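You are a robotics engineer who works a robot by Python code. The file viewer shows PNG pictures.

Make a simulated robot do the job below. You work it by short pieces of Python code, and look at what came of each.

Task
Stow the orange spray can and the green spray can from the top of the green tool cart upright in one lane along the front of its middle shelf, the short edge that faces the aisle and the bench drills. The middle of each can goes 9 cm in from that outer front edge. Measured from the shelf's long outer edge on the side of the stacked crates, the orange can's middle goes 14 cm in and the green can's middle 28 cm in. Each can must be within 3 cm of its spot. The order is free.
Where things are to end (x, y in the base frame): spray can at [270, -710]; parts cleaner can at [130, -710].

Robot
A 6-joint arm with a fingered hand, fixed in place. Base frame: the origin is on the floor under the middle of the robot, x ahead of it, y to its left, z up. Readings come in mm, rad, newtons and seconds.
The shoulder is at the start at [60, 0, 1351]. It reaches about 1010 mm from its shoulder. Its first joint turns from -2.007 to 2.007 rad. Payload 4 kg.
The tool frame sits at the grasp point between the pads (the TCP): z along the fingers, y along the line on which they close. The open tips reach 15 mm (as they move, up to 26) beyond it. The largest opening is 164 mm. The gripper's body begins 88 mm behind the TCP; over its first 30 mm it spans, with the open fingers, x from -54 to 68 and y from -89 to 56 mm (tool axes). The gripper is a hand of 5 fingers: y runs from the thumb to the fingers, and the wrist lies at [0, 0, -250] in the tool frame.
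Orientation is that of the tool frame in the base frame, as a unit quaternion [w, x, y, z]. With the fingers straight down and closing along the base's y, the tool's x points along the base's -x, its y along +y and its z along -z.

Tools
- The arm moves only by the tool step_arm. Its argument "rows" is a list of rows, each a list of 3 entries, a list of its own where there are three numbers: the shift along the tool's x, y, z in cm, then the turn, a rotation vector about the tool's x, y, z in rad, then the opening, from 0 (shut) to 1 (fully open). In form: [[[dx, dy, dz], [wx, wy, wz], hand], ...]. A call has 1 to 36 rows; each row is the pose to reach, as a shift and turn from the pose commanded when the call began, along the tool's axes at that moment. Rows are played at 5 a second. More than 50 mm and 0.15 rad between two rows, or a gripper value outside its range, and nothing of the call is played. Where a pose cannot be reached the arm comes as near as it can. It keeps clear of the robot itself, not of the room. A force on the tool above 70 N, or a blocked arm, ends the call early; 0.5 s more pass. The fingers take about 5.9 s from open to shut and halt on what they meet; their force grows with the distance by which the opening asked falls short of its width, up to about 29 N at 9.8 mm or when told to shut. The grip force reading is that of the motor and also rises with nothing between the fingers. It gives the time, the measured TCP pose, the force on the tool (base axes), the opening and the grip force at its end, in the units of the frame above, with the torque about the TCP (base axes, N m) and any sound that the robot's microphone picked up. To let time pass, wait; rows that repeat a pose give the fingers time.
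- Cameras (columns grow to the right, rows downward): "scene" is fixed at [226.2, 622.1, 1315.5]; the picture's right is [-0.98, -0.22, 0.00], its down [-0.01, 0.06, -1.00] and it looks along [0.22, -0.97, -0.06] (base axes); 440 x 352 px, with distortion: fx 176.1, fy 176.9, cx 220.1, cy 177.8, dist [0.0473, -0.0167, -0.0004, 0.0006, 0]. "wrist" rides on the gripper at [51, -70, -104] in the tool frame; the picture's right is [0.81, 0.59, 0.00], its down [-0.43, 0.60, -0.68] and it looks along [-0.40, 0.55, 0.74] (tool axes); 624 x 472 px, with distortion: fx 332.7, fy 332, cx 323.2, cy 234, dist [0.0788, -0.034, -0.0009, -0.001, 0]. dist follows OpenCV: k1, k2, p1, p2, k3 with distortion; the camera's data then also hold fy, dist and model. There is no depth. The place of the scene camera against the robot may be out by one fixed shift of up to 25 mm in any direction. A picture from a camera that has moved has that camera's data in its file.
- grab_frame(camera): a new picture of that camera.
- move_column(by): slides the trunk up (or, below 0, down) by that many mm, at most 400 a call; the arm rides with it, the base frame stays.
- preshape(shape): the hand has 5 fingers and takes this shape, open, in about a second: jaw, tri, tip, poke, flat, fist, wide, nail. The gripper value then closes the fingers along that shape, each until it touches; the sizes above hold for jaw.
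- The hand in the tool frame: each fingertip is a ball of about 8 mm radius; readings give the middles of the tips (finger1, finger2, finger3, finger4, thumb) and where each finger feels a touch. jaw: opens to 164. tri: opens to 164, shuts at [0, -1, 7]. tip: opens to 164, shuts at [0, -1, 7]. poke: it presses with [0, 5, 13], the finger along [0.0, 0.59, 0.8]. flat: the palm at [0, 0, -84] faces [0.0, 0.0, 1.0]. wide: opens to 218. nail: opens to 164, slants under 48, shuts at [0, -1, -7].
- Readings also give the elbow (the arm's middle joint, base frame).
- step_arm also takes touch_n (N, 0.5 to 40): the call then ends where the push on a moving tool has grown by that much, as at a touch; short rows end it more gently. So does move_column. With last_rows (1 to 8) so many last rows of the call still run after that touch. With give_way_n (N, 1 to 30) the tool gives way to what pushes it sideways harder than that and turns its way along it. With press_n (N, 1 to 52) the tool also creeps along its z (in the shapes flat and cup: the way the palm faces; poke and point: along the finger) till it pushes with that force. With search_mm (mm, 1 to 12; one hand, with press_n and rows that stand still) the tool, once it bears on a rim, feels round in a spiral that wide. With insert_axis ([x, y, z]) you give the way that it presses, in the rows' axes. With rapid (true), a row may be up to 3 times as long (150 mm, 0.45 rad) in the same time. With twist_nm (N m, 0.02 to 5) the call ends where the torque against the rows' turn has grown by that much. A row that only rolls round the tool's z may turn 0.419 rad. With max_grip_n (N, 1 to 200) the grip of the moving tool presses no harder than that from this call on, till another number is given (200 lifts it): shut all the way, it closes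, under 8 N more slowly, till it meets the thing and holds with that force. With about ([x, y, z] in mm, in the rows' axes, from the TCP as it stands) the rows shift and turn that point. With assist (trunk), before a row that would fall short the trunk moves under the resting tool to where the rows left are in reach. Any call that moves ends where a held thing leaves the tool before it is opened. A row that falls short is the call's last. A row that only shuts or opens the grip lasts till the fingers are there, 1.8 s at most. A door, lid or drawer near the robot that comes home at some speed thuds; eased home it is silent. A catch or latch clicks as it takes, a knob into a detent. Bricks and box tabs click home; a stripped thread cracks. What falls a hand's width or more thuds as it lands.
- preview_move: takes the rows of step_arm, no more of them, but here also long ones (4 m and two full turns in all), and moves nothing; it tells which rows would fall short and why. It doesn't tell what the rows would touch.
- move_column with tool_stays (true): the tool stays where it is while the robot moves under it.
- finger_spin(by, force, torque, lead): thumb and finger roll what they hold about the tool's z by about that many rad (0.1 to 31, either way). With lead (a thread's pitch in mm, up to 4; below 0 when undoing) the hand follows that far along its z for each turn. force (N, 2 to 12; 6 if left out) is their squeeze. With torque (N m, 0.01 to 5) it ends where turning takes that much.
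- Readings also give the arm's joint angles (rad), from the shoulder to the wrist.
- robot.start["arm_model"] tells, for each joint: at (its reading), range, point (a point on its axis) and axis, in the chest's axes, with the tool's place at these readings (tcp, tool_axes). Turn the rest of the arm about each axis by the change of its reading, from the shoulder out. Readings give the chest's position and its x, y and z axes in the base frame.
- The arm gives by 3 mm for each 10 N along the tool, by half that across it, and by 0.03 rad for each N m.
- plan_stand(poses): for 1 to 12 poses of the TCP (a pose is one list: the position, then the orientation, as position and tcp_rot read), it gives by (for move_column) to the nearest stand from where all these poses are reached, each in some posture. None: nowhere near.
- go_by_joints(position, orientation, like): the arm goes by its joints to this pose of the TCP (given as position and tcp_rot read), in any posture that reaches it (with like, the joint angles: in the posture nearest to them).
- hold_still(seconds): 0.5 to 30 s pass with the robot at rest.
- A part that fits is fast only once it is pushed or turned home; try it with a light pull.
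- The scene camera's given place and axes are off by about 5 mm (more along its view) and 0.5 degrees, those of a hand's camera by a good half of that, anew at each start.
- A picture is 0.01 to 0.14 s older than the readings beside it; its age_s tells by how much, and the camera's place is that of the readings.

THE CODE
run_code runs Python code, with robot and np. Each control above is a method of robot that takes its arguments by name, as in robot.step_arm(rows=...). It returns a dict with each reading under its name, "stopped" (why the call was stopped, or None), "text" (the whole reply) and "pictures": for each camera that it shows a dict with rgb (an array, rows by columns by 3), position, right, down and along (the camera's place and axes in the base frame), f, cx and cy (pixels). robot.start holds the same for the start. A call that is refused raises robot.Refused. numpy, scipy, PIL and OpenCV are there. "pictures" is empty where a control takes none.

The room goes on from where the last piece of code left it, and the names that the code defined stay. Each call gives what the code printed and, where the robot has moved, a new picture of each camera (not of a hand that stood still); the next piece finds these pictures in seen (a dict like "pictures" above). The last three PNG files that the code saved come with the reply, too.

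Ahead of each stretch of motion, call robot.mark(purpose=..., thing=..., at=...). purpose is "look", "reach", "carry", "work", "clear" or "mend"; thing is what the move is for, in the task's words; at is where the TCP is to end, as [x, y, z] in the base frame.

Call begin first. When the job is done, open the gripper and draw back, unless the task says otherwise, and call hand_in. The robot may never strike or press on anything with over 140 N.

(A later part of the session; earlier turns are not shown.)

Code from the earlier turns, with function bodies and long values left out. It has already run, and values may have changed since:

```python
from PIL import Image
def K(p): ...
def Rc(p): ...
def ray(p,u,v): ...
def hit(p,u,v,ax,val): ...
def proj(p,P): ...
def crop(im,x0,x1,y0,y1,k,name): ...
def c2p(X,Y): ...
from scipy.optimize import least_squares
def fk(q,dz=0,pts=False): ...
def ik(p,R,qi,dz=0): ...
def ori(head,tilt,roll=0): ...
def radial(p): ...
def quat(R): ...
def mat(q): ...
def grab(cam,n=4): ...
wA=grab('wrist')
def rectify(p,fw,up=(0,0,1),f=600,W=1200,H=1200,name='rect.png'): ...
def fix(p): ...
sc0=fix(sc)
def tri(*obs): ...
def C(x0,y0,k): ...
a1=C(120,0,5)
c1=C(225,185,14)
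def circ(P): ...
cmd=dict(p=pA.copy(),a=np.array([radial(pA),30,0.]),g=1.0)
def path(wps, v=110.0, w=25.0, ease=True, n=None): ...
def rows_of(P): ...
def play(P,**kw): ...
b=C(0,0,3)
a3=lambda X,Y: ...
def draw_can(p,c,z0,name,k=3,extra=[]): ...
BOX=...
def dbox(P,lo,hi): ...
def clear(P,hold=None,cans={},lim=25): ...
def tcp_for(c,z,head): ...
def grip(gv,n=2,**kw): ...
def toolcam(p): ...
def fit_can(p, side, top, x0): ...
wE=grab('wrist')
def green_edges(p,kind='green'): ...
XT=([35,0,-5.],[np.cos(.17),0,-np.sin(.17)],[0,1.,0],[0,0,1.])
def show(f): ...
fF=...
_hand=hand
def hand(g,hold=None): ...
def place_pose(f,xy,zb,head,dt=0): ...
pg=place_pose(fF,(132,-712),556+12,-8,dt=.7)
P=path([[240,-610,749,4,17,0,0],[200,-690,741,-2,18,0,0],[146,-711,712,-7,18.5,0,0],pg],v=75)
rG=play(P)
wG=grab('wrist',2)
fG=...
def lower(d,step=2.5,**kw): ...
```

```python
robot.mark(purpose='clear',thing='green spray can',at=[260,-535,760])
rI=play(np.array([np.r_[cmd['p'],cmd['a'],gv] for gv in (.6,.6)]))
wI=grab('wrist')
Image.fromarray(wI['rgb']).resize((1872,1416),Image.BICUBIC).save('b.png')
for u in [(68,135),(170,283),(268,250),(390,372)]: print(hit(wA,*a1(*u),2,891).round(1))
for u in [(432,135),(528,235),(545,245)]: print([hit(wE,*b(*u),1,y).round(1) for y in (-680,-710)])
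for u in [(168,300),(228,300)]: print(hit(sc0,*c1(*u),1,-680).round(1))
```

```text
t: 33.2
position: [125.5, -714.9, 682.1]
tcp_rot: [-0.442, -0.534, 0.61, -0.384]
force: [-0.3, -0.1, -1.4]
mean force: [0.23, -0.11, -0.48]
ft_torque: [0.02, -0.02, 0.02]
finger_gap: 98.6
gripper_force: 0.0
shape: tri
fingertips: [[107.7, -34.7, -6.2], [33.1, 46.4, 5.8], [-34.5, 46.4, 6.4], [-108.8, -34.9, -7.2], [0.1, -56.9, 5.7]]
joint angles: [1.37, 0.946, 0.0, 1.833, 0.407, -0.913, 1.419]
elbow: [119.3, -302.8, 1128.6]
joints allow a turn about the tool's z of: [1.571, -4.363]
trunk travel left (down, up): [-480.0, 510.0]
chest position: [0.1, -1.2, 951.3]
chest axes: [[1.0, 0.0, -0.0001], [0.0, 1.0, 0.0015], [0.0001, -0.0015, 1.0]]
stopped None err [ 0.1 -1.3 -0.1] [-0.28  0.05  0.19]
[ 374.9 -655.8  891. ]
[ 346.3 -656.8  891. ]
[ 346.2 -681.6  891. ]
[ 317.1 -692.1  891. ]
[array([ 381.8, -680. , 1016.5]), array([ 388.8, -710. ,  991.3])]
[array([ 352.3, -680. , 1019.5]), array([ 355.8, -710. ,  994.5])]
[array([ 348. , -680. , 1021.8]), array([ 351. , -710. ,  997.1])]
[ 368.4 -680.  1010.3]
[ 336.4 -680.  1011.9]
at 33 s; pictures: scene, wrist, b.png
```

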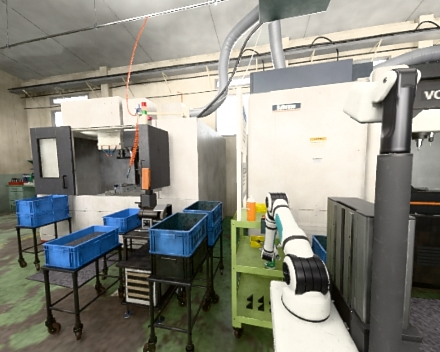

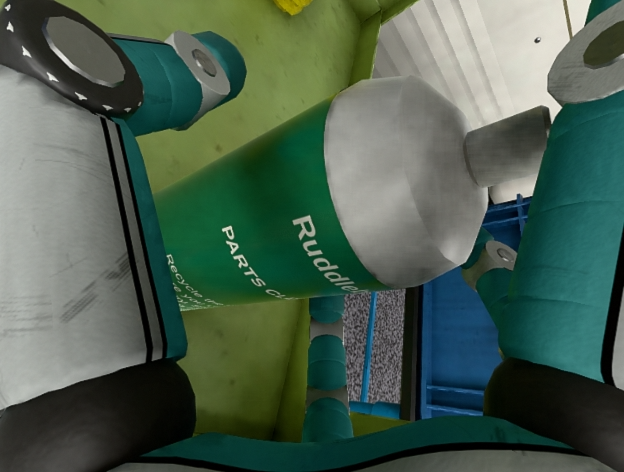

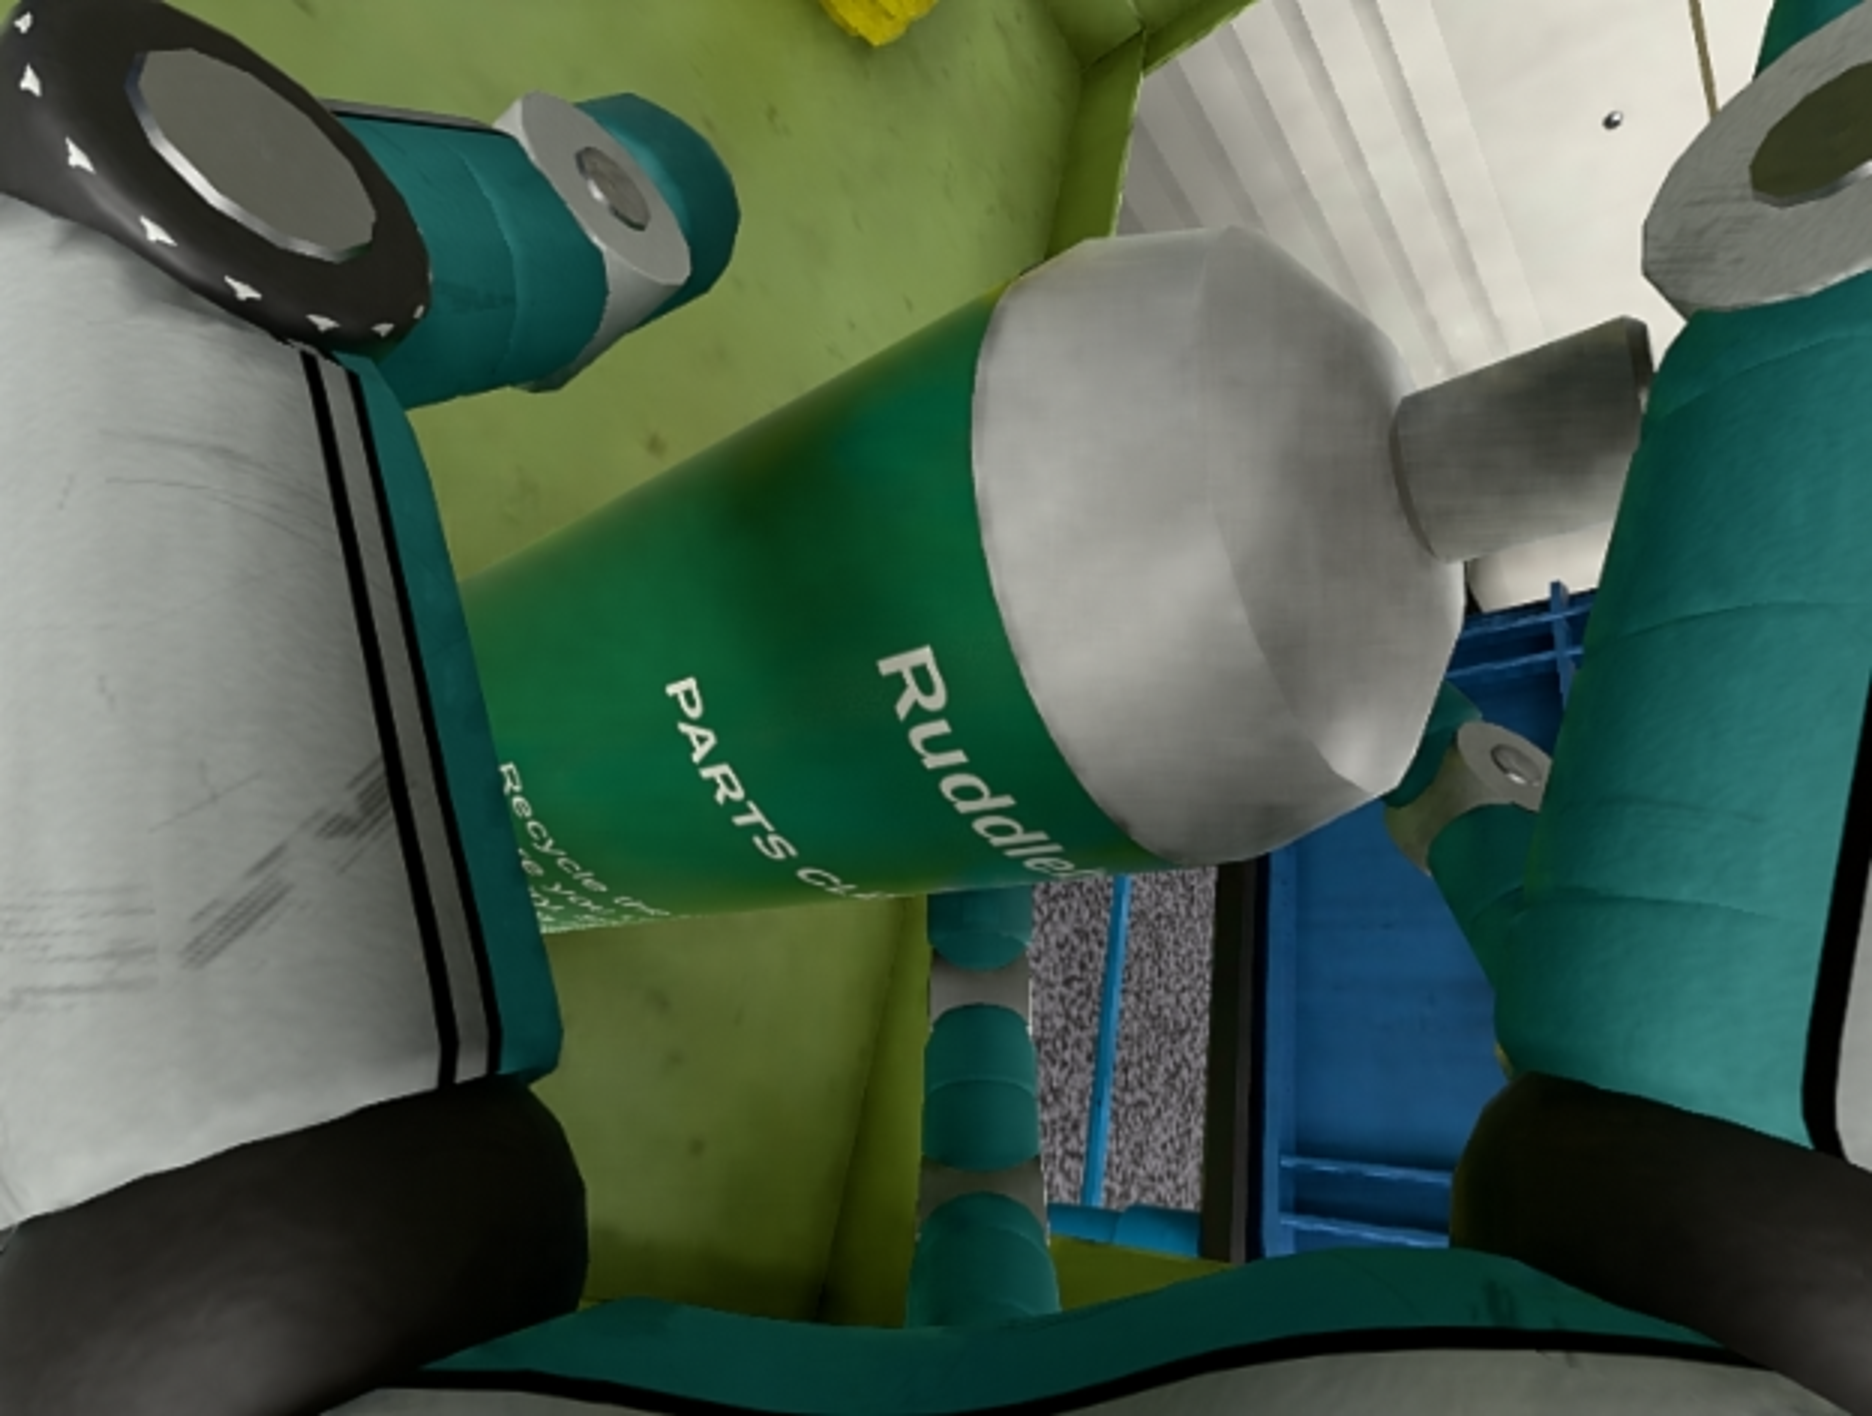

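```python
print(fit_can(wI,[b(*u) for u in [(465,580),(740,428),(995,287),(560,931),(860,898),(1170,869)]],[b(*u) for u in [(990,322),(972,420),(980,530),(1024,680),(1092,797),(1155,854)]],([130,-713,716],[0,0,1.],[1.,0,0],[0,1.,0])))
tc=toolcam(wI)
print('thumb .6',hit(tc,*b(255,150),0,10).round(),hit(tc,*b(612,188),0,9).round(),'shut',hit(tc,*b(465,275),0,10).round(),hit(tc,*b(765,352),0,9).round())
BOX['white']=([345,-688,886],[378,-654,1700]); BOX['plate']=([315,-694,886],[405,-640,895]); BOX['board']=([350,-1150,1000],[378,-654,1700])
_hand2=hand
def hand(g,hold=None):
    H=_hand2(g,hold); r=max(g,.36)*82+8; Z=np.array([0,0,1.])
    for n,a in dict(f2=36,f3=-36,th=180).items():
        u=np.array([np.sin(np.radians(a)),np.cos(np.radians(a)),0]); k=[46*u-89*Z,(66+(r-36)*.45)*u-48*Z,(r+14)*u-14*Z,r*u+7*Z]
        H[n]=(np.vstack([np.linspace(k[i],k[i+1],10) for i in range(3)]),np.linspace(13,8,30))
    return H
def tcp_for(c,z,head,tilt=18): return np.array([c[0],c[1],z])-ori(head,tilt)@np.array([0,-5,0])
ho=32; go=tcp_for((275.5,-721),1012,ho); fw=np.array([np.sin(np.radians(ho)),-np.cos(np.radians(ho)),0]); print(go)
pre=go-100*fw+[0,0,55]
wps=[[127,-700,712,-8,18.5,0,.62],[134,-655,734,-7,18,0,.64],[175,-600,736,-2,18,0,.64],[262,-535,760,10,18,0,.64],[280,-522,860,17,18,0,.64],[268,-530,990,22,18,0,.64],[232,-575,1060,28,18,0,.62],[*pre,ho,18,0,.6]]
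P=path(wps,v=125); print(len(P),pre)
cans=dict(green=(132,-713.5,556),orange=(275.5,-721,886))
P2=np.array([[*(go-d*fw+[0,0,z]),ho,18,0,.58] for d,z in ((60,50),(40,40),(20,25),(0,0))])
clear(np.vstack([P,P2]),cans=cans,lim=30)
print(robot.preview_move(rows=rows_of(P))['text'])
q=np.array(rI['joint angles'])
for x in np.vstack([P[::2],P2]):
    q,c=ik(x[:3],ori(*x[3:6]),q,-400); print(x[:3].round(),q,fk(q,-400,True)[2][5].round())
```

```text
(array([ 131.762, -713.38 ,  715.643]), array([-0.004,  0.003,  1.   ]), np.float64(0.19675350793658453))
thumb .6 [ 10. -80. -42.] [  9. -66.  -6.] shut [ 10. -69. -36.] [  9. -47.  -5.]
[ 271.26 -723.65 1012.  ]
27 [ 218.268 -638.845 1067.   ]
('f1', 'pocket') (4.9, array([ 174., -602.,  736.]))
('f3', 'pocket') (7.0, array([ 264., -533., 1002.]))
('f2', 'pocket') (9.0, array([ 275., -525.,  808.]))
('f2', 'orange') (9.0, array([ 263., -711., 1031.]))
('f3', 'orange') (9.1, array([ 271., -724., 1012.]))
('th', 'orange') (9.6, array([ 269., -719., 1018.]))
('f4', 'toplip') (9.9, array([ 253., -694., 1048.]))
('th', 'green') (10.3, array([ 126., -712.,  689.]))
('f4', 'pocket') (11.9, array([ 218., -639., 1067.]))
('f3', 'green') (12.1, array([ 125., -713.,  685.]))
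('th', 'white') (12.1, array([ 271., -724., 1012.]))
('f4', 'green') (13.6, array([ 125., -713.,  685.]))
('f2', 'green') (13.9, array([ 127., -704.,  707.]))
('f4', 'orange') (14.0, array([ 271., -724., 1012.]))
('f1', 'orange') (14.6, array([ 271., -724., 1012.]))
('f4', 'topfloor') (14.7, array([ 271., -724., 1012.]))
('f1', 'green') (14.9, array([ 125., -713.,  685.]))
('th', 'board') (17.1, array([ 271., -724., 1012.]))
('f4', 'midlip') (18.4, array([ 131., -672.,  728.]))
('f4', 'midfloor') (18.6, array([ 125., -713.,  685.]))
('cam', 'pocket') (21.1, array([ 133., -659.,  733.]))
('f2', 'postR') (21.9, array([ 127., -699.,  711.]))
('f1', 'topfloor') (23.0, array([ 184., -592.,  737.]))
('f1', 'toplip') (23.0, array([ 184., -592.,  737.]))
('f3', 'postR') (24.6, array([ 125., -713.,  685.]))
('f1', 'board') (27.0, array([ 271., -724., 1012.]))
every row is in reach
fingertips at the last pose, as now bent (base frame): [[262.0, -645.0, 1172.0], [187.0, -678.0, 1097.0], [175.0, -661.0, 1034.0], [226.0, -587.0, 966.0], [269.0, -614.0, 1066.0]]
[ 126. -711.  692.] [ 1.367  0.921  0.     1.851  0.418 -0.903  1.413] [ 159. -476.  771.]
[ 129. -685.  723.] [ 1.35   0.811  0.     1.972  0.43  -0.919  1.416] [ 161. -450.  802.]
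[ 142. -637.  735.] [ 1.31   0.729  0.     2.129  0.417 -0.993  1.451] [ 167. -401.  812.]
[ 178. -597.  736.] [ 1.236  0.688  0.     2.234  0.398 -1.053  1.482] [ 185. -359.  814.]
[ 225. -560.  744.] [ 1.142  0.641  0.     2.315  0.384 -1.083  1.498] [ 208. -323.  821.]
[ 261. -535.  759.] [ 1.081  0.579  0.     2.369  0.345 -1.074  1.502] [ 221. -301.  837.]
[ 274. -526.  801.] [ 1.081  0.436  0.     2.423  0.284 -0.983  1.488] [ 217. -295.  878.]
[ 280. -522.  860.] [ 1.099  0.24   0.     2.457  0.228 -0.82   1.468] [ 211. -295.  937.]
[ 278. -523.  913.] [ 1.132  0.081  0.     2.454  0.165 -0.654  1.472] [ 200. -299.  991.]
[ 272. -527.  966.] [ 1.176 -0.051  0.     2.422  0.062 -0.487  1.525] [ 187. -305. 1043.]
[ 260. -537. 1014.] [ 1.251 -0.134  0.     2.359 -0.255 -0.35   1.783] [ 165. -319. 1092.]
[ 236. -567. 1056.] [ 1.383 -0.126  0.     2.235 -0.926 -0.343  2.377] [ 128. -355. 1133.]
[ 223. -610. 1066.] [ 1.467 -0.012  0.     2.09  -1.208 -0.436  2.605] [ 102. -405. 1143.]
[ 218. -639. 1067.] [ 1.497  0.071  0.     1.992 -1.295 -0.479  2.672] [  92. -437. 1144.]
[ 239. -673. 1062.] [ 1.458  0.171  0.     1.884 -1.273 -0.443  2.668] [ 113. -471. 1139.]
[ 250. -690. 1052.] [ 1.44   0.229  0.     1.836 -1.235 -0.432  2.634] [ 124. -488. 1129.]
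[ 261. -707. 1037.] [ 1.424  0.293  0.     1.79  -1.178 -0.425  2.581] [ 135. -505. 1114.]
[ 271. -724. 1012.] [ 1.409  0.37   0.     1.75  -1.086 -0.429  2.488] [ 145. -522. 1089.]
at 33 s; pictures: scene, wrist
```

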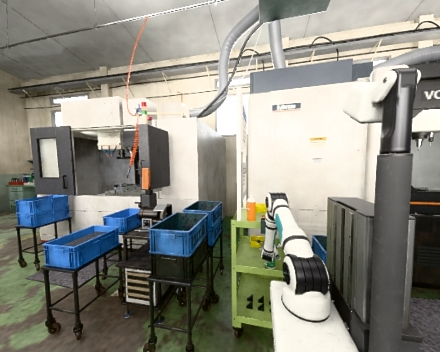

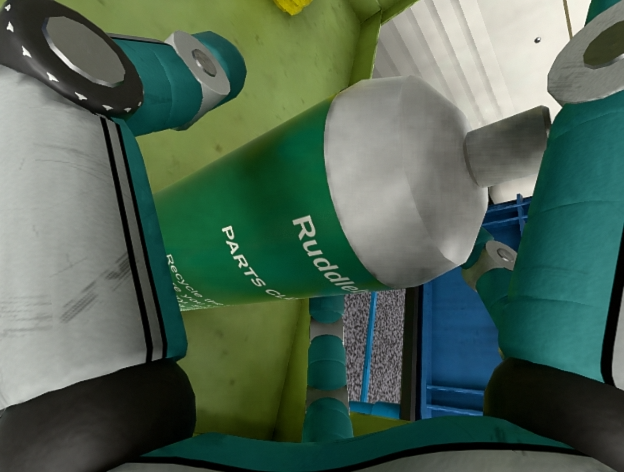

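```python
def hand(g,hold=None):
    H=_hand2(g,hold); r=max(g,.35)*82+8; Z=np.array([0,0,1.])
    for n,a in dict(f2=36,f3=-36,th=180).items():
        u=np.array([np.sin(np.radians(a)),np.cos(np.radians(a)),0]); k=[46*u-89*Z,(69+(r-36)*.52)*u-(36+(r-36)*.28)*Z,(r+10)*u-6*Z,r*u+7*Z]
        H[n]=(np.vstack([np.linspace(k[i],k[i+1],10) for i in range(3)]),np.linspace(12,8,30))
    return H
ho=28; go=tcp_for((275.5,-721),1012,ho); fw=np.array([np.sin(np.radians(ho)),-np.cos(np.radians(ho)),0]); print(go)
pre=go-75*fw+[0,0,62]
wps=[[127,-700,710,-8,18.5,0,.63],[134,-657,731,-7,18,0,.64],[180,-600,722,-2,18,0,.62],[275,-525,745,12,18,0,.6],[305,-510,860,20,18,0,.6],[298,-515,990,24,18,0,.6],[252,-575,1072,26,18,0,.6],[*pre,ho,18,0,.6]]
P=path(wps,v=125); print(len(P),pre)
P2=np.array([[*(go-d*fw+[0,0,z]),ho,18,0,.58] for d,z in ((50,55),(28,42),(10,22),(0,0))])
clear(np.vstack([P,P2]),cans=cans,lim=30)
print(robot.preview_move(rows=rows_of(P))['text'])
```

```text
[ 271.085 -723.347 1012.   ]
29 [ 235.875 -657.126 1074.   ]
('f2', 'orange') (9.1, array([ 264., -711., 1039.]))
('f3', 'orange') (9.1, array([ 271., -723., 1012.]))
('th', 'white') (9.3, array([ 271., -723., 1012.]))
('th', 'orange') (9.6, array([ 269., -719., 1023.]))
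('th', 'green') (10.4, array([ 125., -713.,  685.]))
('f3', 'green') (12.2, array([ 125., -713.,  685.]))
('f4', 'green') (13.7, array([ 125., -713.,  685.]))
('f4', 'orange') (14.0, array([ 271., -723., 1012.]))
('th', 'board') (14.3, array([ 271., -723., 1012.]))
('f2', 'green') (14.4, array([ 126., -704.,  703.]))
('f1', 'orange') (14.6, array([ 271., -723., 1012.]))
('f4', 'topfloor') (14.7, array([ 271., -723., 1012.]))
('f1', 'green') (14.9, array([ 125., -713.,  685.]))
('f4', 'midlip') (16.3, array([ 132., -669.,  727.]))
('f4', 'toplip') (17.4, array([ 255., -694., 1057.]))
('f2', 'postR') (18.4, array([ 127., -697.,  711.]))
('f1', 'pocket') (18.5, array([ 175., -604.,  723.]))
('f4', 'midfloor') (18.6, array([ 125., -713.,  685.]))
('f3', 'postR') (21.0, array([ 126., -711.,  692.]))
('cam', 'pocket') (23.6, array([ 134., -656.,  731.]))
('f1', 'board') (27.3, array([ 271., -723., 1012.]))
('f4', 'plate') (27.6, array([ 271., -723., 1012.]))
('f1', 'topfloor') (28.9, array([ 134., -656.,  731.]))
every row is in reach
fingertips at the last pose, as now bent (base frame): [[279.0, -666.0, 1179.0], [202.0, -694.0, 1104.0], [192.0, -676.0, 1041.0], [247.0, -606.0, 973.0], [288.0, -636.0, 1073.0]]
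at 33 s; pictures: scene, wrist
```

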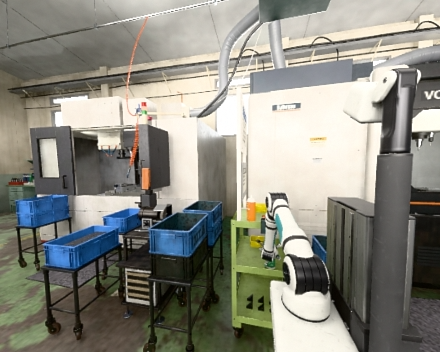

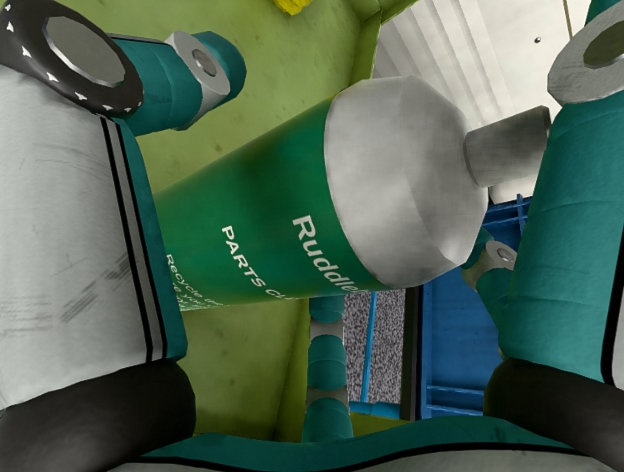

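```python
ho=31; go=tcp_for((275.5,-721),1012,ho); fw=np.array([np.sin(np.radians(ho)),-np.cos(np.radians(ho)),0]); pre=go-75*fw+[0,0,62]
P=path(wps[:4],v=85)
rJ=play(P)
if rJ['stopped'] is None and np.linalg.norm(np.array(rJ['position'])-cmd['p'])<5:
    wJ=grab('wrist',1)
    robot.mark(purpose='reach',thing='orange spray can',at=go.round().tolist())
    P=path([[302,-512,860,20,18,0,.6],[298,-515,990,24,18,0,.6],[250,-575,1072,28,18,0,.6],[*pre,ho,18,0,.6]],v=135)
    clear(P,cans=cans,lim=30)
    rK=play(P)
    wK=grab('wrist')
    _=draw_can(wJ,(131.8,-713.4),557,'a1.png',k=2)
    _=draw_can(wK,(275.5,-721),888,'b.png')
```

```text
t: 37.0
position: [275.7, -527.5, 745.5]
tcp_rot: [0.371, 0.629, -0.51, 0.454]
force: [-0.8, 0.5, 0.0]
ft_torque: [0.0, 0.0, -0.01]
finger_gap: 99.8
gripper_force: 0.0
shape: tri
fingertips: [[109.5, -35.2, -8.5], [34.4, 47.6, 6.3], [-34.8, 47.4, 5.8], [-108.8, -34.9, -7.2], [-0.1, -58.0, 6.0]]
joint angles: [1.054, 0.616, 0.0, 2.367, 0.332, -1.103, 1.513]
elbow: [175.0, -203.1, 1215.5]
joints allow a turn about the tool's z of: [1.396, -4.538]
trunk travel left (down, up): [-480.0, 510.0]
chest position: [0.6, -0.7, 951.7]
chest axes: [[1.0, 0.0, -0.0004], [0.0, 1.0, 0.0007], [0.0004, -0.0007, 1.0]]
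stopped None err [ 0.7 -2.5  0.5] [ 0.14  0.24 -0.22]
('f4', 'pocket') (28.6, array([ 233., -659., 1074.]))
t: 41.0
position: [230.8, -663.1, 1073.9]
tcp_rot: [0.288, 0.706, -0.399, 0.509]
force: [-0.3, 0.2, 0.0]
ft_torque: [-0.04, -0.01, -0.03]
finger_gap: 99.8
gripper_force: 0.1
shape: tri
fingertips: [[109.5, -35.2, -8.5], [34.4, 47.6, 6.3], [-33.8, 47.2, 5.0], [-108.8, -34.9, -7.2], [-0.1, -58.0, 6.0]]
joint angles: [1.466, 0.122, 0.0, 1.906, -1.333, -0.429, 2.735]
elbow: [67.2, -80.4, 1295.5]
joints allow a turn about the tool's z of: [0.175, -5.76]
trunk travel left (down, up): [-480.0, 510.0]
chest position: [0.1, -0.7, 951.7]
chest axes: [[1.0, 0.0, 0.0001], [0.0, 1.0, 0.0007], [-0.0001, -0.0007, 1.0]]
stopped None err [-1.8 -3.8 -0.1] [0.33 0.23 0.03]
at 41 s; pictures: scene, wrist, a1.png, b.png
```

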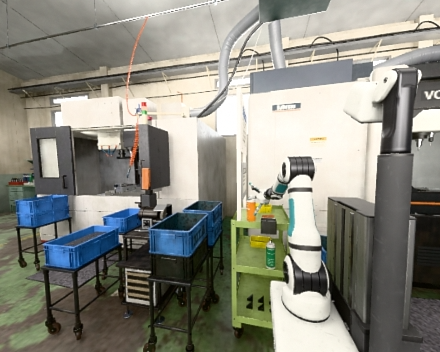

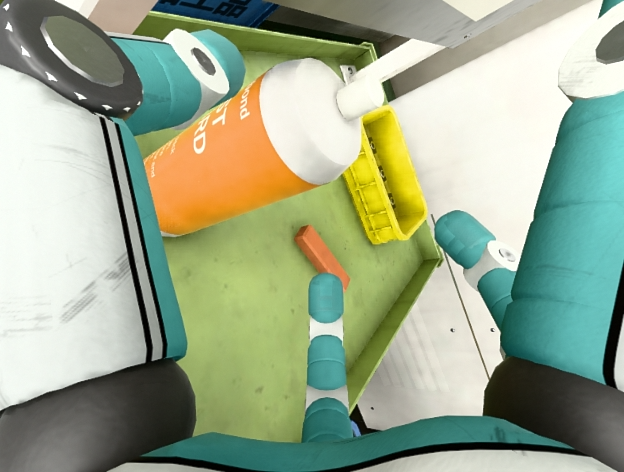

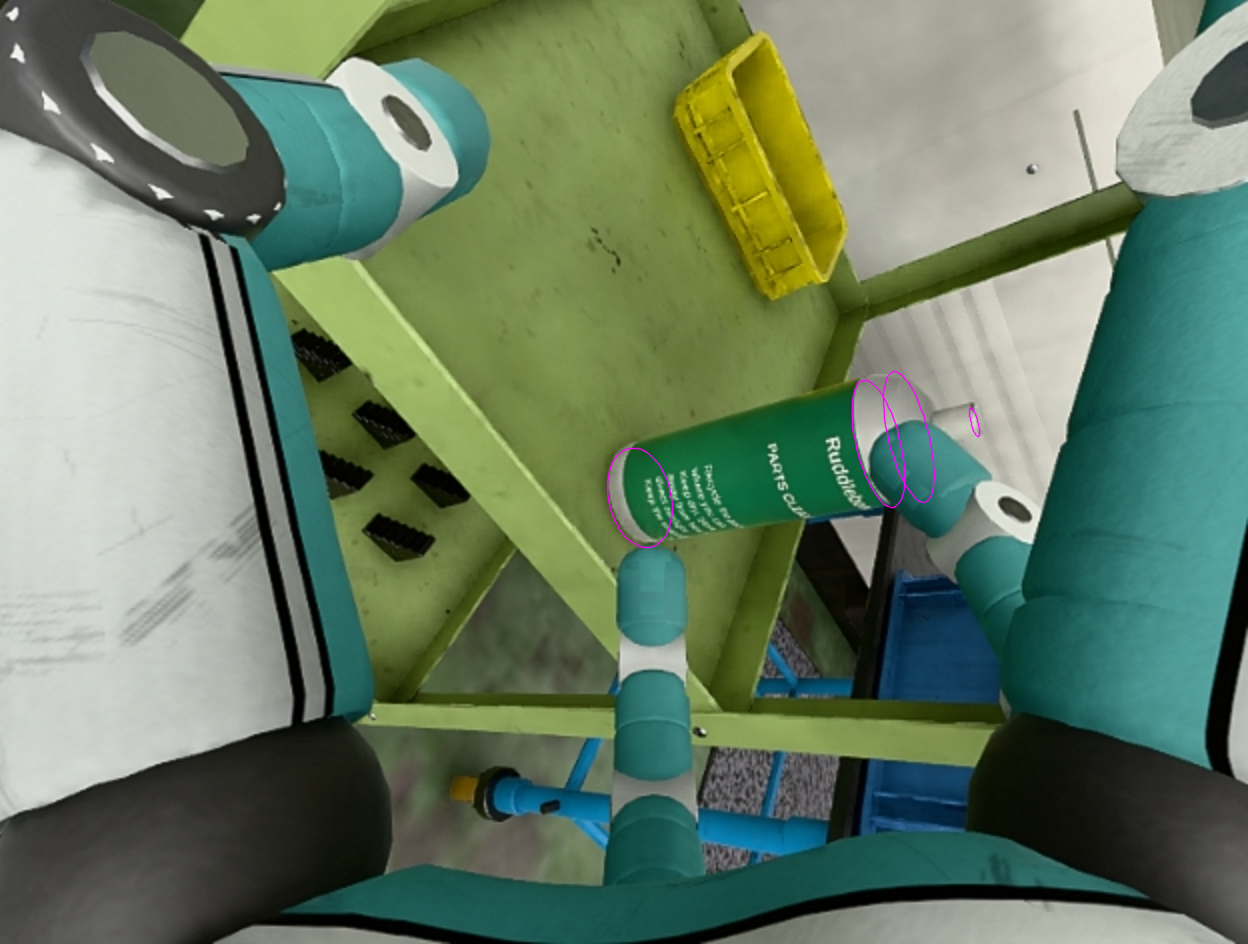

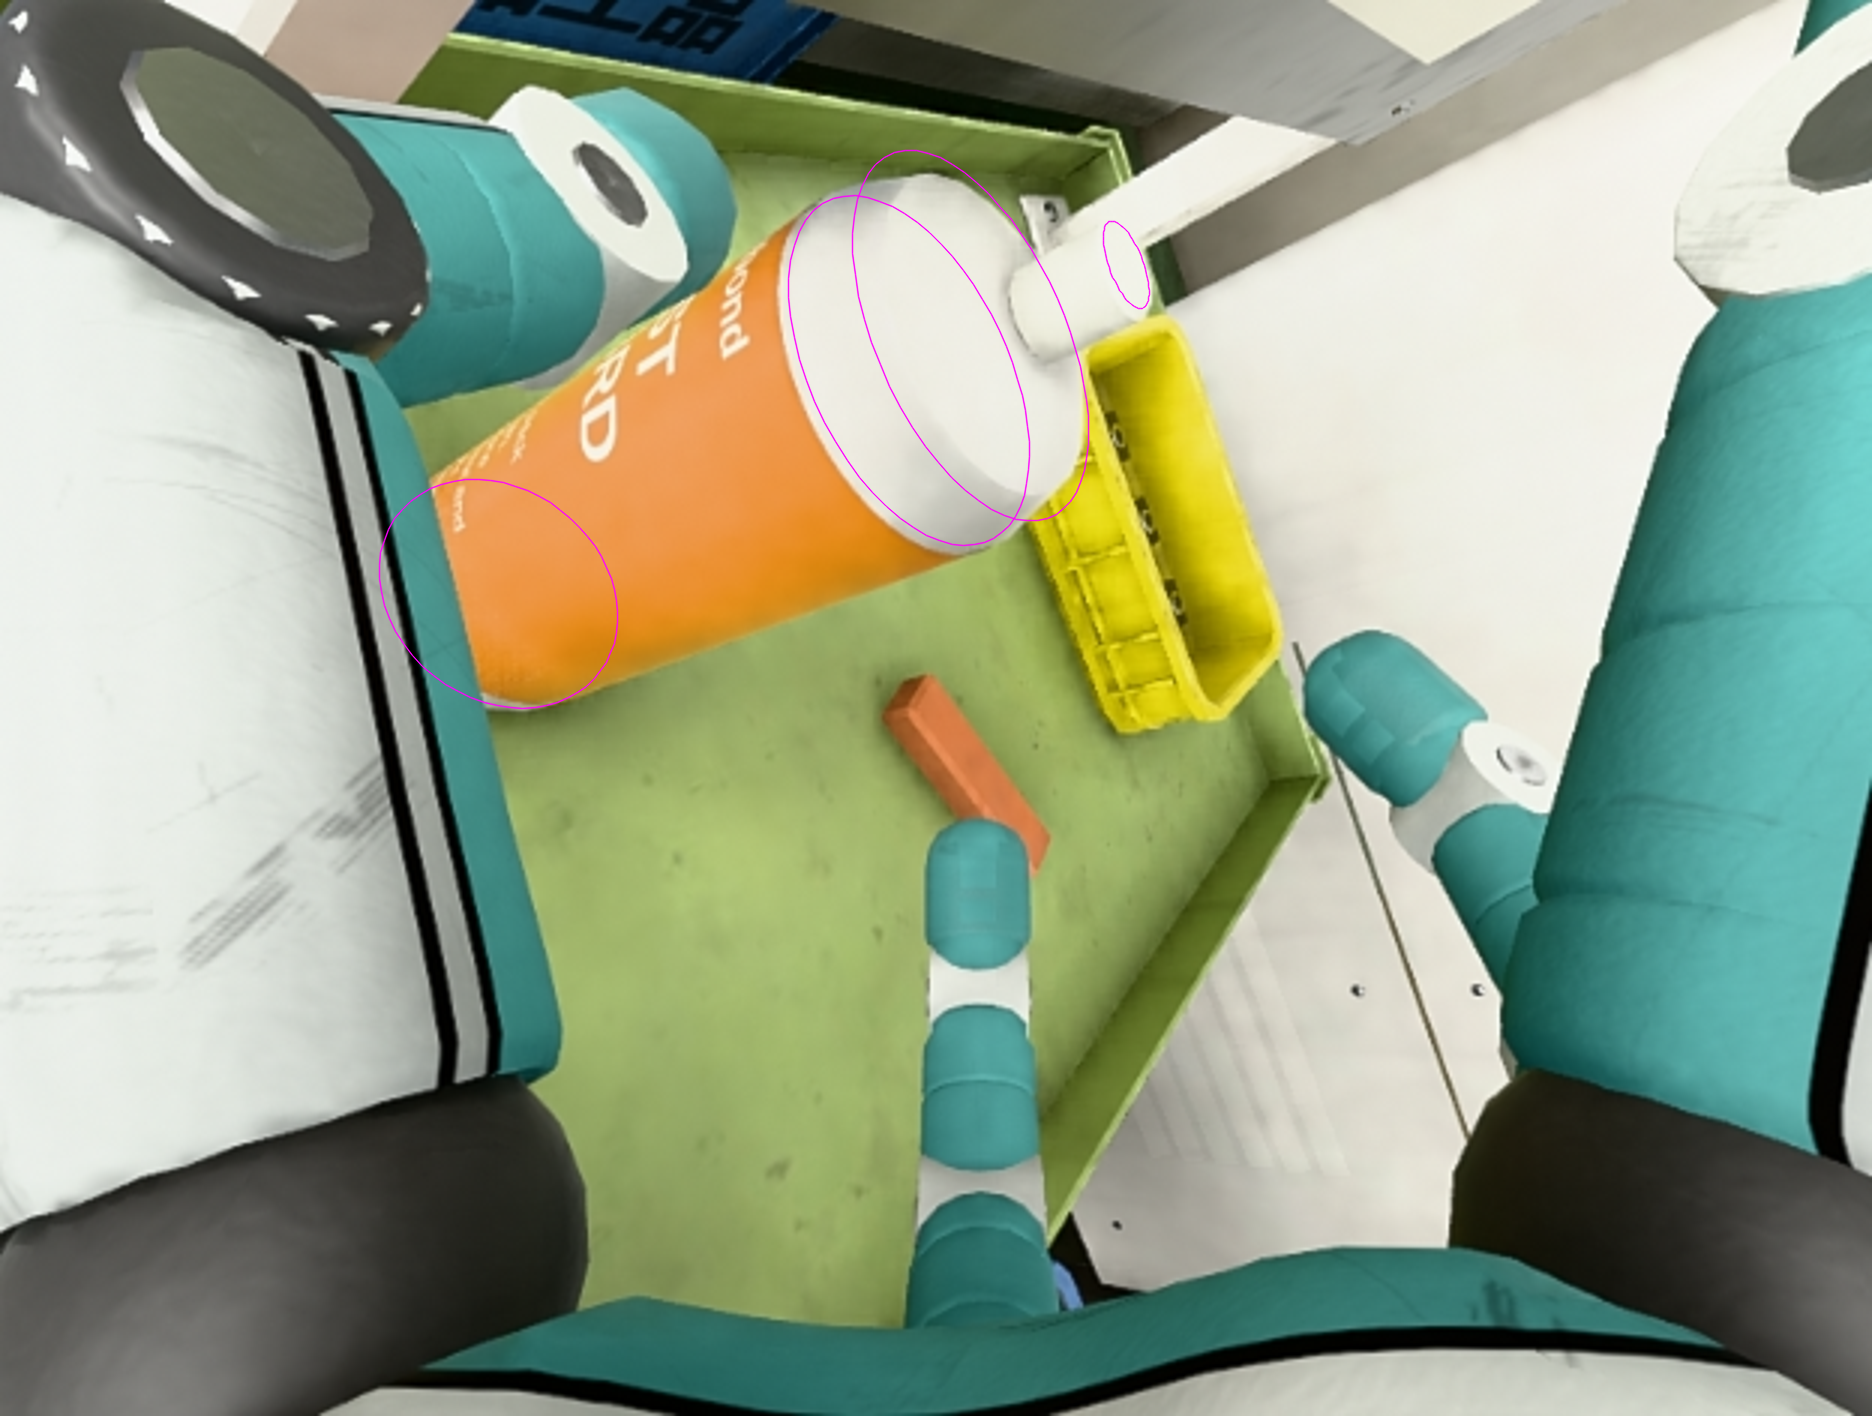

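```python
fo=fit_can(wK,[b(*u) for u in [(432,477),(610,343),(790,221),(580,698),(760,631),(950,558)]],[b(*u) for u in [(783,245),(778,300),(793,380),(835,468),(885,523),(935,551)]],([275.5,-721,1046],[0,0,1.],[1.,0,0],[0,1.,0])); print(fo)
j2=C(0,0,2)
for u in [(365,265),(610,568),(272,274),(615,660),(715,708)]: print(hit(wJ,*j2(*u),1,-620).round(1),hit(wJ,*j2(*u),1,-622).round(1))
cmd['p']+=[-.8,-2.5,0]
oc=(fo[0][:2]*2+[275.5,-721])/3
assert np.linalg.norm(oc-[275.5,-721])<4
go=tcp_for(oc,1012,ho)
P=path([[*(go-d*fw+[0,0,z]),ho,18,0,.6] for d,z in ((30,44),(10,22),(0,0))],v=55)
clear(P,cans=dict(orange=(*oc,886)),lim=20)
rL=play(P)
wL=grab('wrist')
_=draw_can(wL,oc,888,'b.png')
```

```text
(array([ 274.742, -716.653, 1046.261]), array([ 0.001, -0.022,  1.   ]), np.float64(0.9390008563806873))
[ 331.9 -620.   600.1] [ 332.  -622.   597.6]
[ 157.9 -620.   599.7] [ 156.1 -622.   597.3]
[ 349.  -620.   549.6] [ 349.3 -622.   546.6]
[  85.8 -620.   550.5] [  83.3 -622.   547.6]
[  39.8 -620.   595. ] [  36.7 -622.   592.5]
('th', 'white') (10.2, array([ 271., -721., 1012.]))
('f3', 'orange') (10.4, array([ 271., -720., 1013.]))
('f2', 'orange') (10.5, array([ 264., -710., 1037.]))
('th', 'orange') (11.2, array([ 266., -713., 1031.]))
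('f4', 'orange') (14.0, array([ 271., -721., 1012.]))
('f1', 'orange') (14.6, array([ 271., -721., 1012.]))
('f4', 'topfloor') (14.7, array([ 271., -721., 1012.]))
('th', 'board') (15.2, array([ 271., -721., 1012.]))
('f4', 'toplip') (16.0, array([ 257., -698., 1053.]))
t: 43.1
position: [271.9, -720.2, 1013.1]
tcp_rot: [0.287, 0.706, -0.398, 0.511]
force: [-0.1, 0.0, -0.3]
ft_torque: [-0.04, -0.02, 0.01]
finger_gap: 99.8
gripper_force: 0.0
shape: tri
fingertips: [[109.5, -35.2, -8.5], [34.4, 47.6, 6.3], [-33.8, 47.2, 5.0], [-108.8, -34.9, -7.2], [-0.1, -58.0, 6.0]]
joint angles: [1.4, 0.353, 0.0, 1.766, -1.059, -0.408, 2.471]
elbow: [85.7, -157.2, 1271.7]
joints allow a turn about the tool's z of: [0.524, -5.411]
trunk travel left (down, up): [-480.0, 510.0]
chest position: [0.2, -1.1, 951.7]
chest axes: [[1.0, 0.0, 0.0], [0.0, 1.0, 0.0011], [0.0, -0.0011, 1.0]]
stopped None err [1.2 0.5 1.1] [0.26 0.06 0.24]
at 43 s; pictures: scene, wrist, b.png
```

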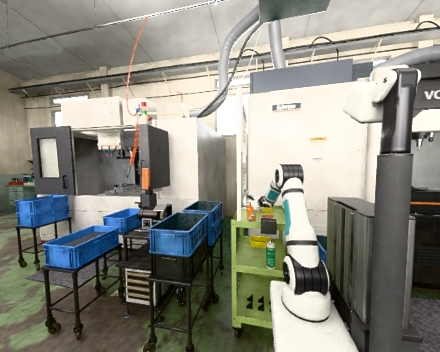

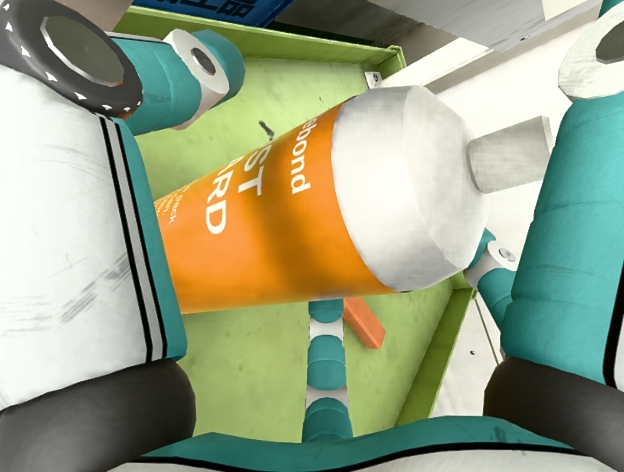

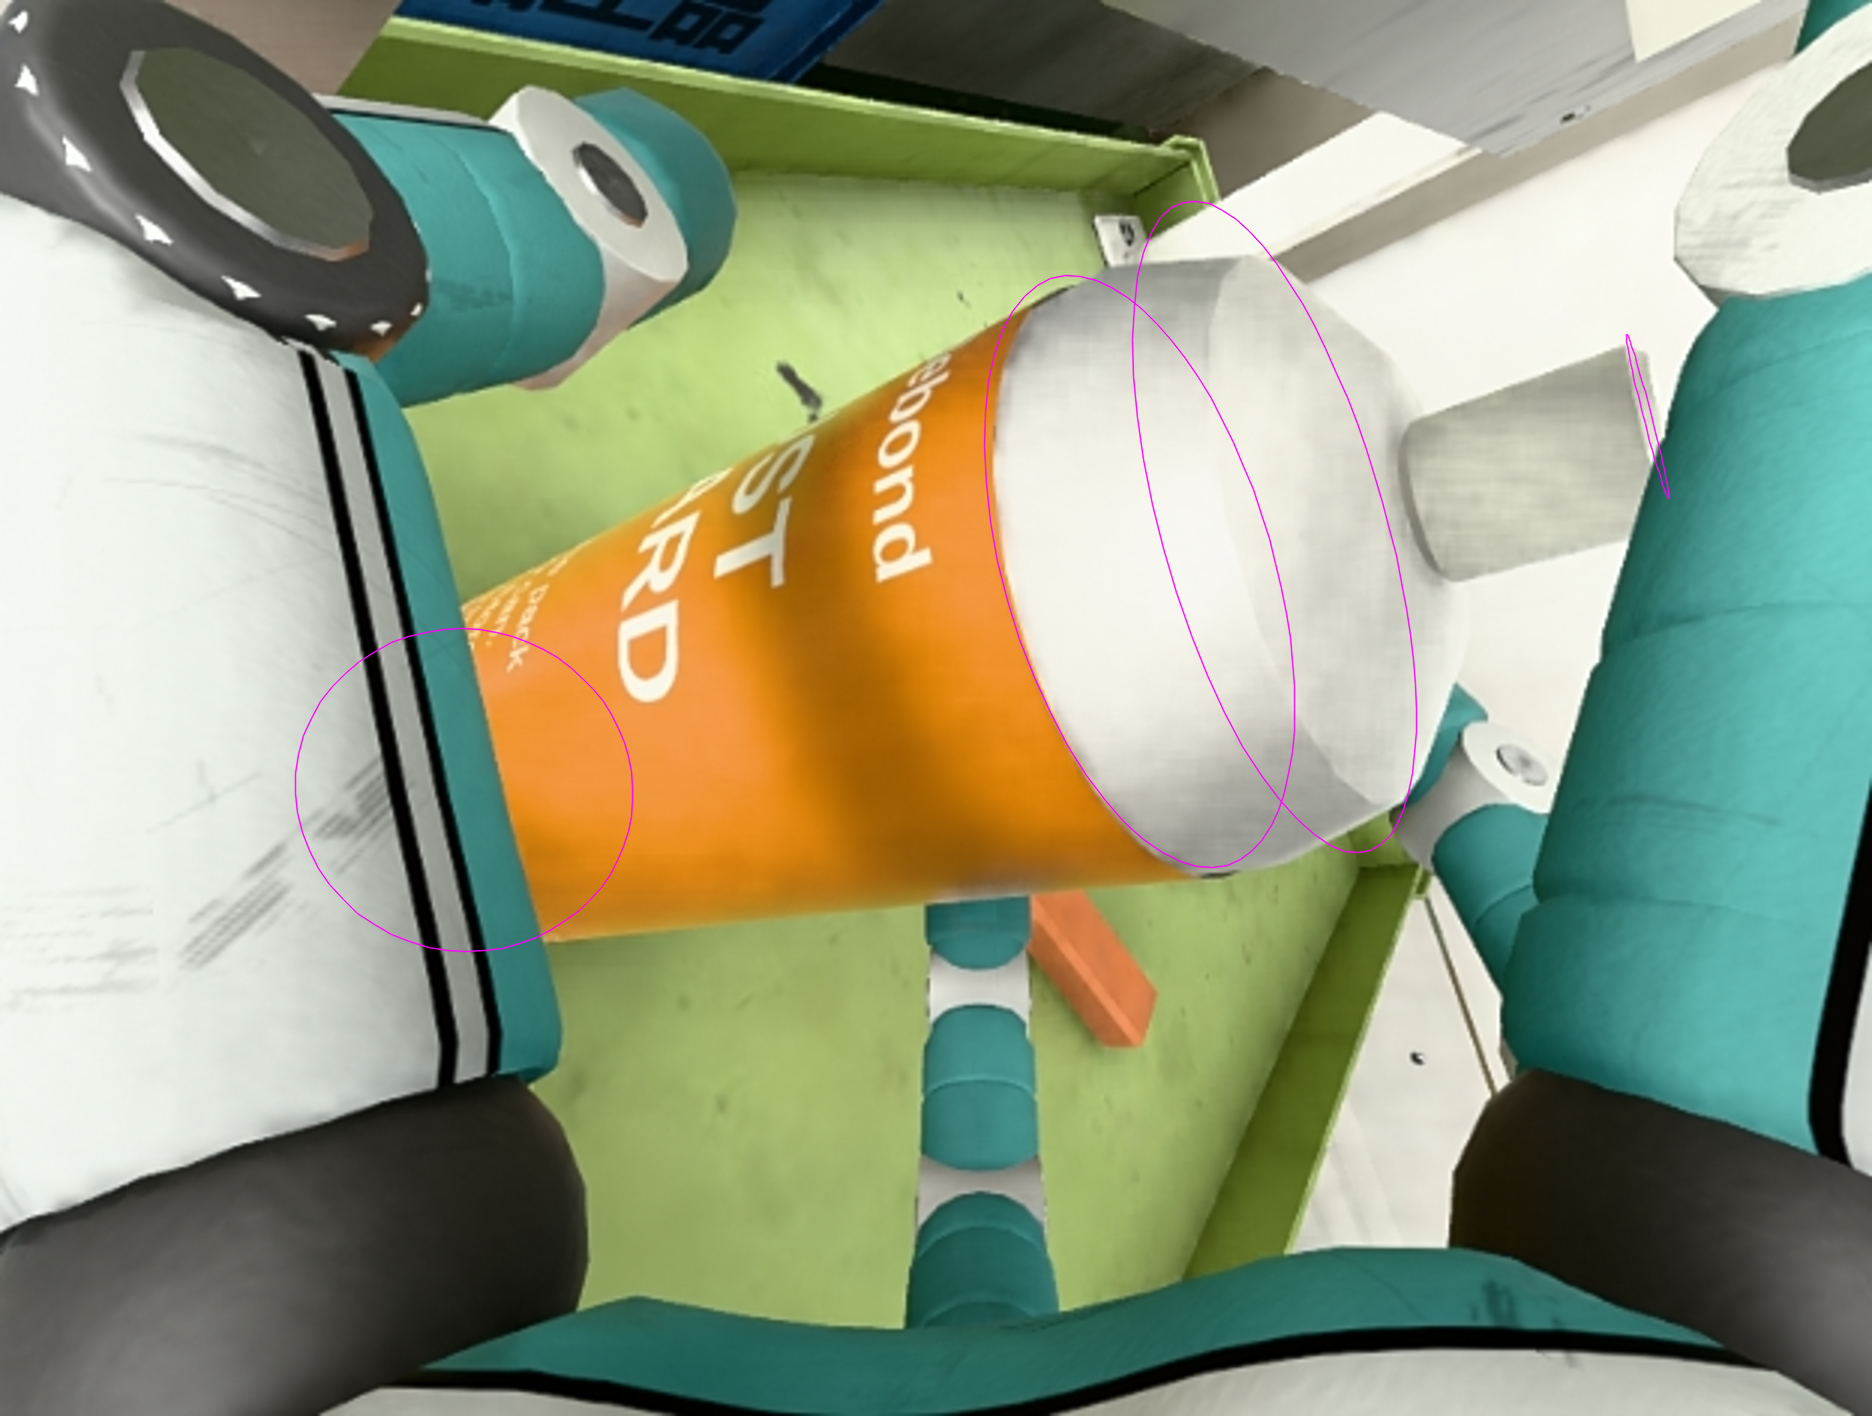

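```python
rM=grip(0.0,2)
wM=grab('wrist',2)
Image.fromarray(wM['rgb']).resize((1872,1416),Image.BICUBIC).save('b.png')
Pc=path([[go[0]-2,go[1]+4,1052,ho,18,0,0],[254,-672,1088,28,18,0,0],[262,-590,1090,20,18,0,0],[292,-535,1030,17,18,0,0],[296,-528,880,15,18,0,0],[282,-540,775,12,18,0,0],[272,-565,752,11,18,0,0]],v=120); print(len(Pc))
clear(Pc,hold=fG,cans=dict(green=cans['green']),lim=30)
print(robot.preview_move(rows=rows_of(Pc))['text'])
```

```text
t: 45.6
position: [271.9, -719.9, 1013.5]
tcp_rot: [0.288, 0.706, -0.399, 0.51]
force: [-0.8, -0.3, 2.5]
mean force: [-0.34, -0.11, 0.17]
ft_torque: [0.04, 0.06, 0.03]
finger_gap: 35.7
gripper_force: 26.2
shape: tri
fingertips: [[97.2, -31.5, 2.1], [8.5, 11.9, -2.4], [-11.7, 20.8, 1.2], [-105.2, -35.5, -4.2], [-0.2, -7.8, -3.5]]
touch: [-, [27.1, 34.3, -61.3], [-19.8, 23.2, -7.5], [-101.7, -29.6, 0.1], [-3.3, -7.8, -9.1]]
joint angles: [1.4, 0.351, 0.0, 1.766, -1.065, -0.407, 2.475]
elbow: [85.7, -157.2, 1271.7]
joints allow a turn about the tool's z of: [0.524, -5.411]
trunk travel left (down, up): [-480.0, 510.0]
chest position: [0.2, -1.0, 951.7]
chest axes: [[1.0, 0.0, 0.0], [0.0, 1.0, 0.0009], [0.0, -0.0009, 1.0]]
stopped None err [1.2 0.8 1.5] [0.29 0.15 0.07]
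24
('can', 'topfloor') (1.8, array([ 271., -721., 1014.]))
('can', 'plate') (12.2, array([ 271., -721., 1014.]))
('f4', 'toplip') (17.1, array([ 271., -721., 1014.]))
('th', 'white') (21.8, array([ 271., -721., 1014.]))
('can', 'pocket') (24.4, array([ 256., -638., 1089.]))
('f2', 'pocket') (26.5, array([ 287., -535.,  800.]))
('th', 'board') (26.8, array([ 271., -721., 1014.]))
('f1', 'board') (27.2, array([ 271., -721., 1014.]))
('f4', 'topfloor') (28.0, array([ 271., -721., 1014.]))
('can', 'toplip') (29.8, array([ 265., -582., 1087.]))
every row is in reach
fingertips at the last pose, as now bent (base frame): [[310.0, -589.0, 845.0], [260.0, -566.0, 761.0], [251.0, -565.0, 741.0], [300.0, -521.0, 654.0], [280.0, -559.0, 754.0]]
at 46 s; pictures: scene, wrist, b.png
```

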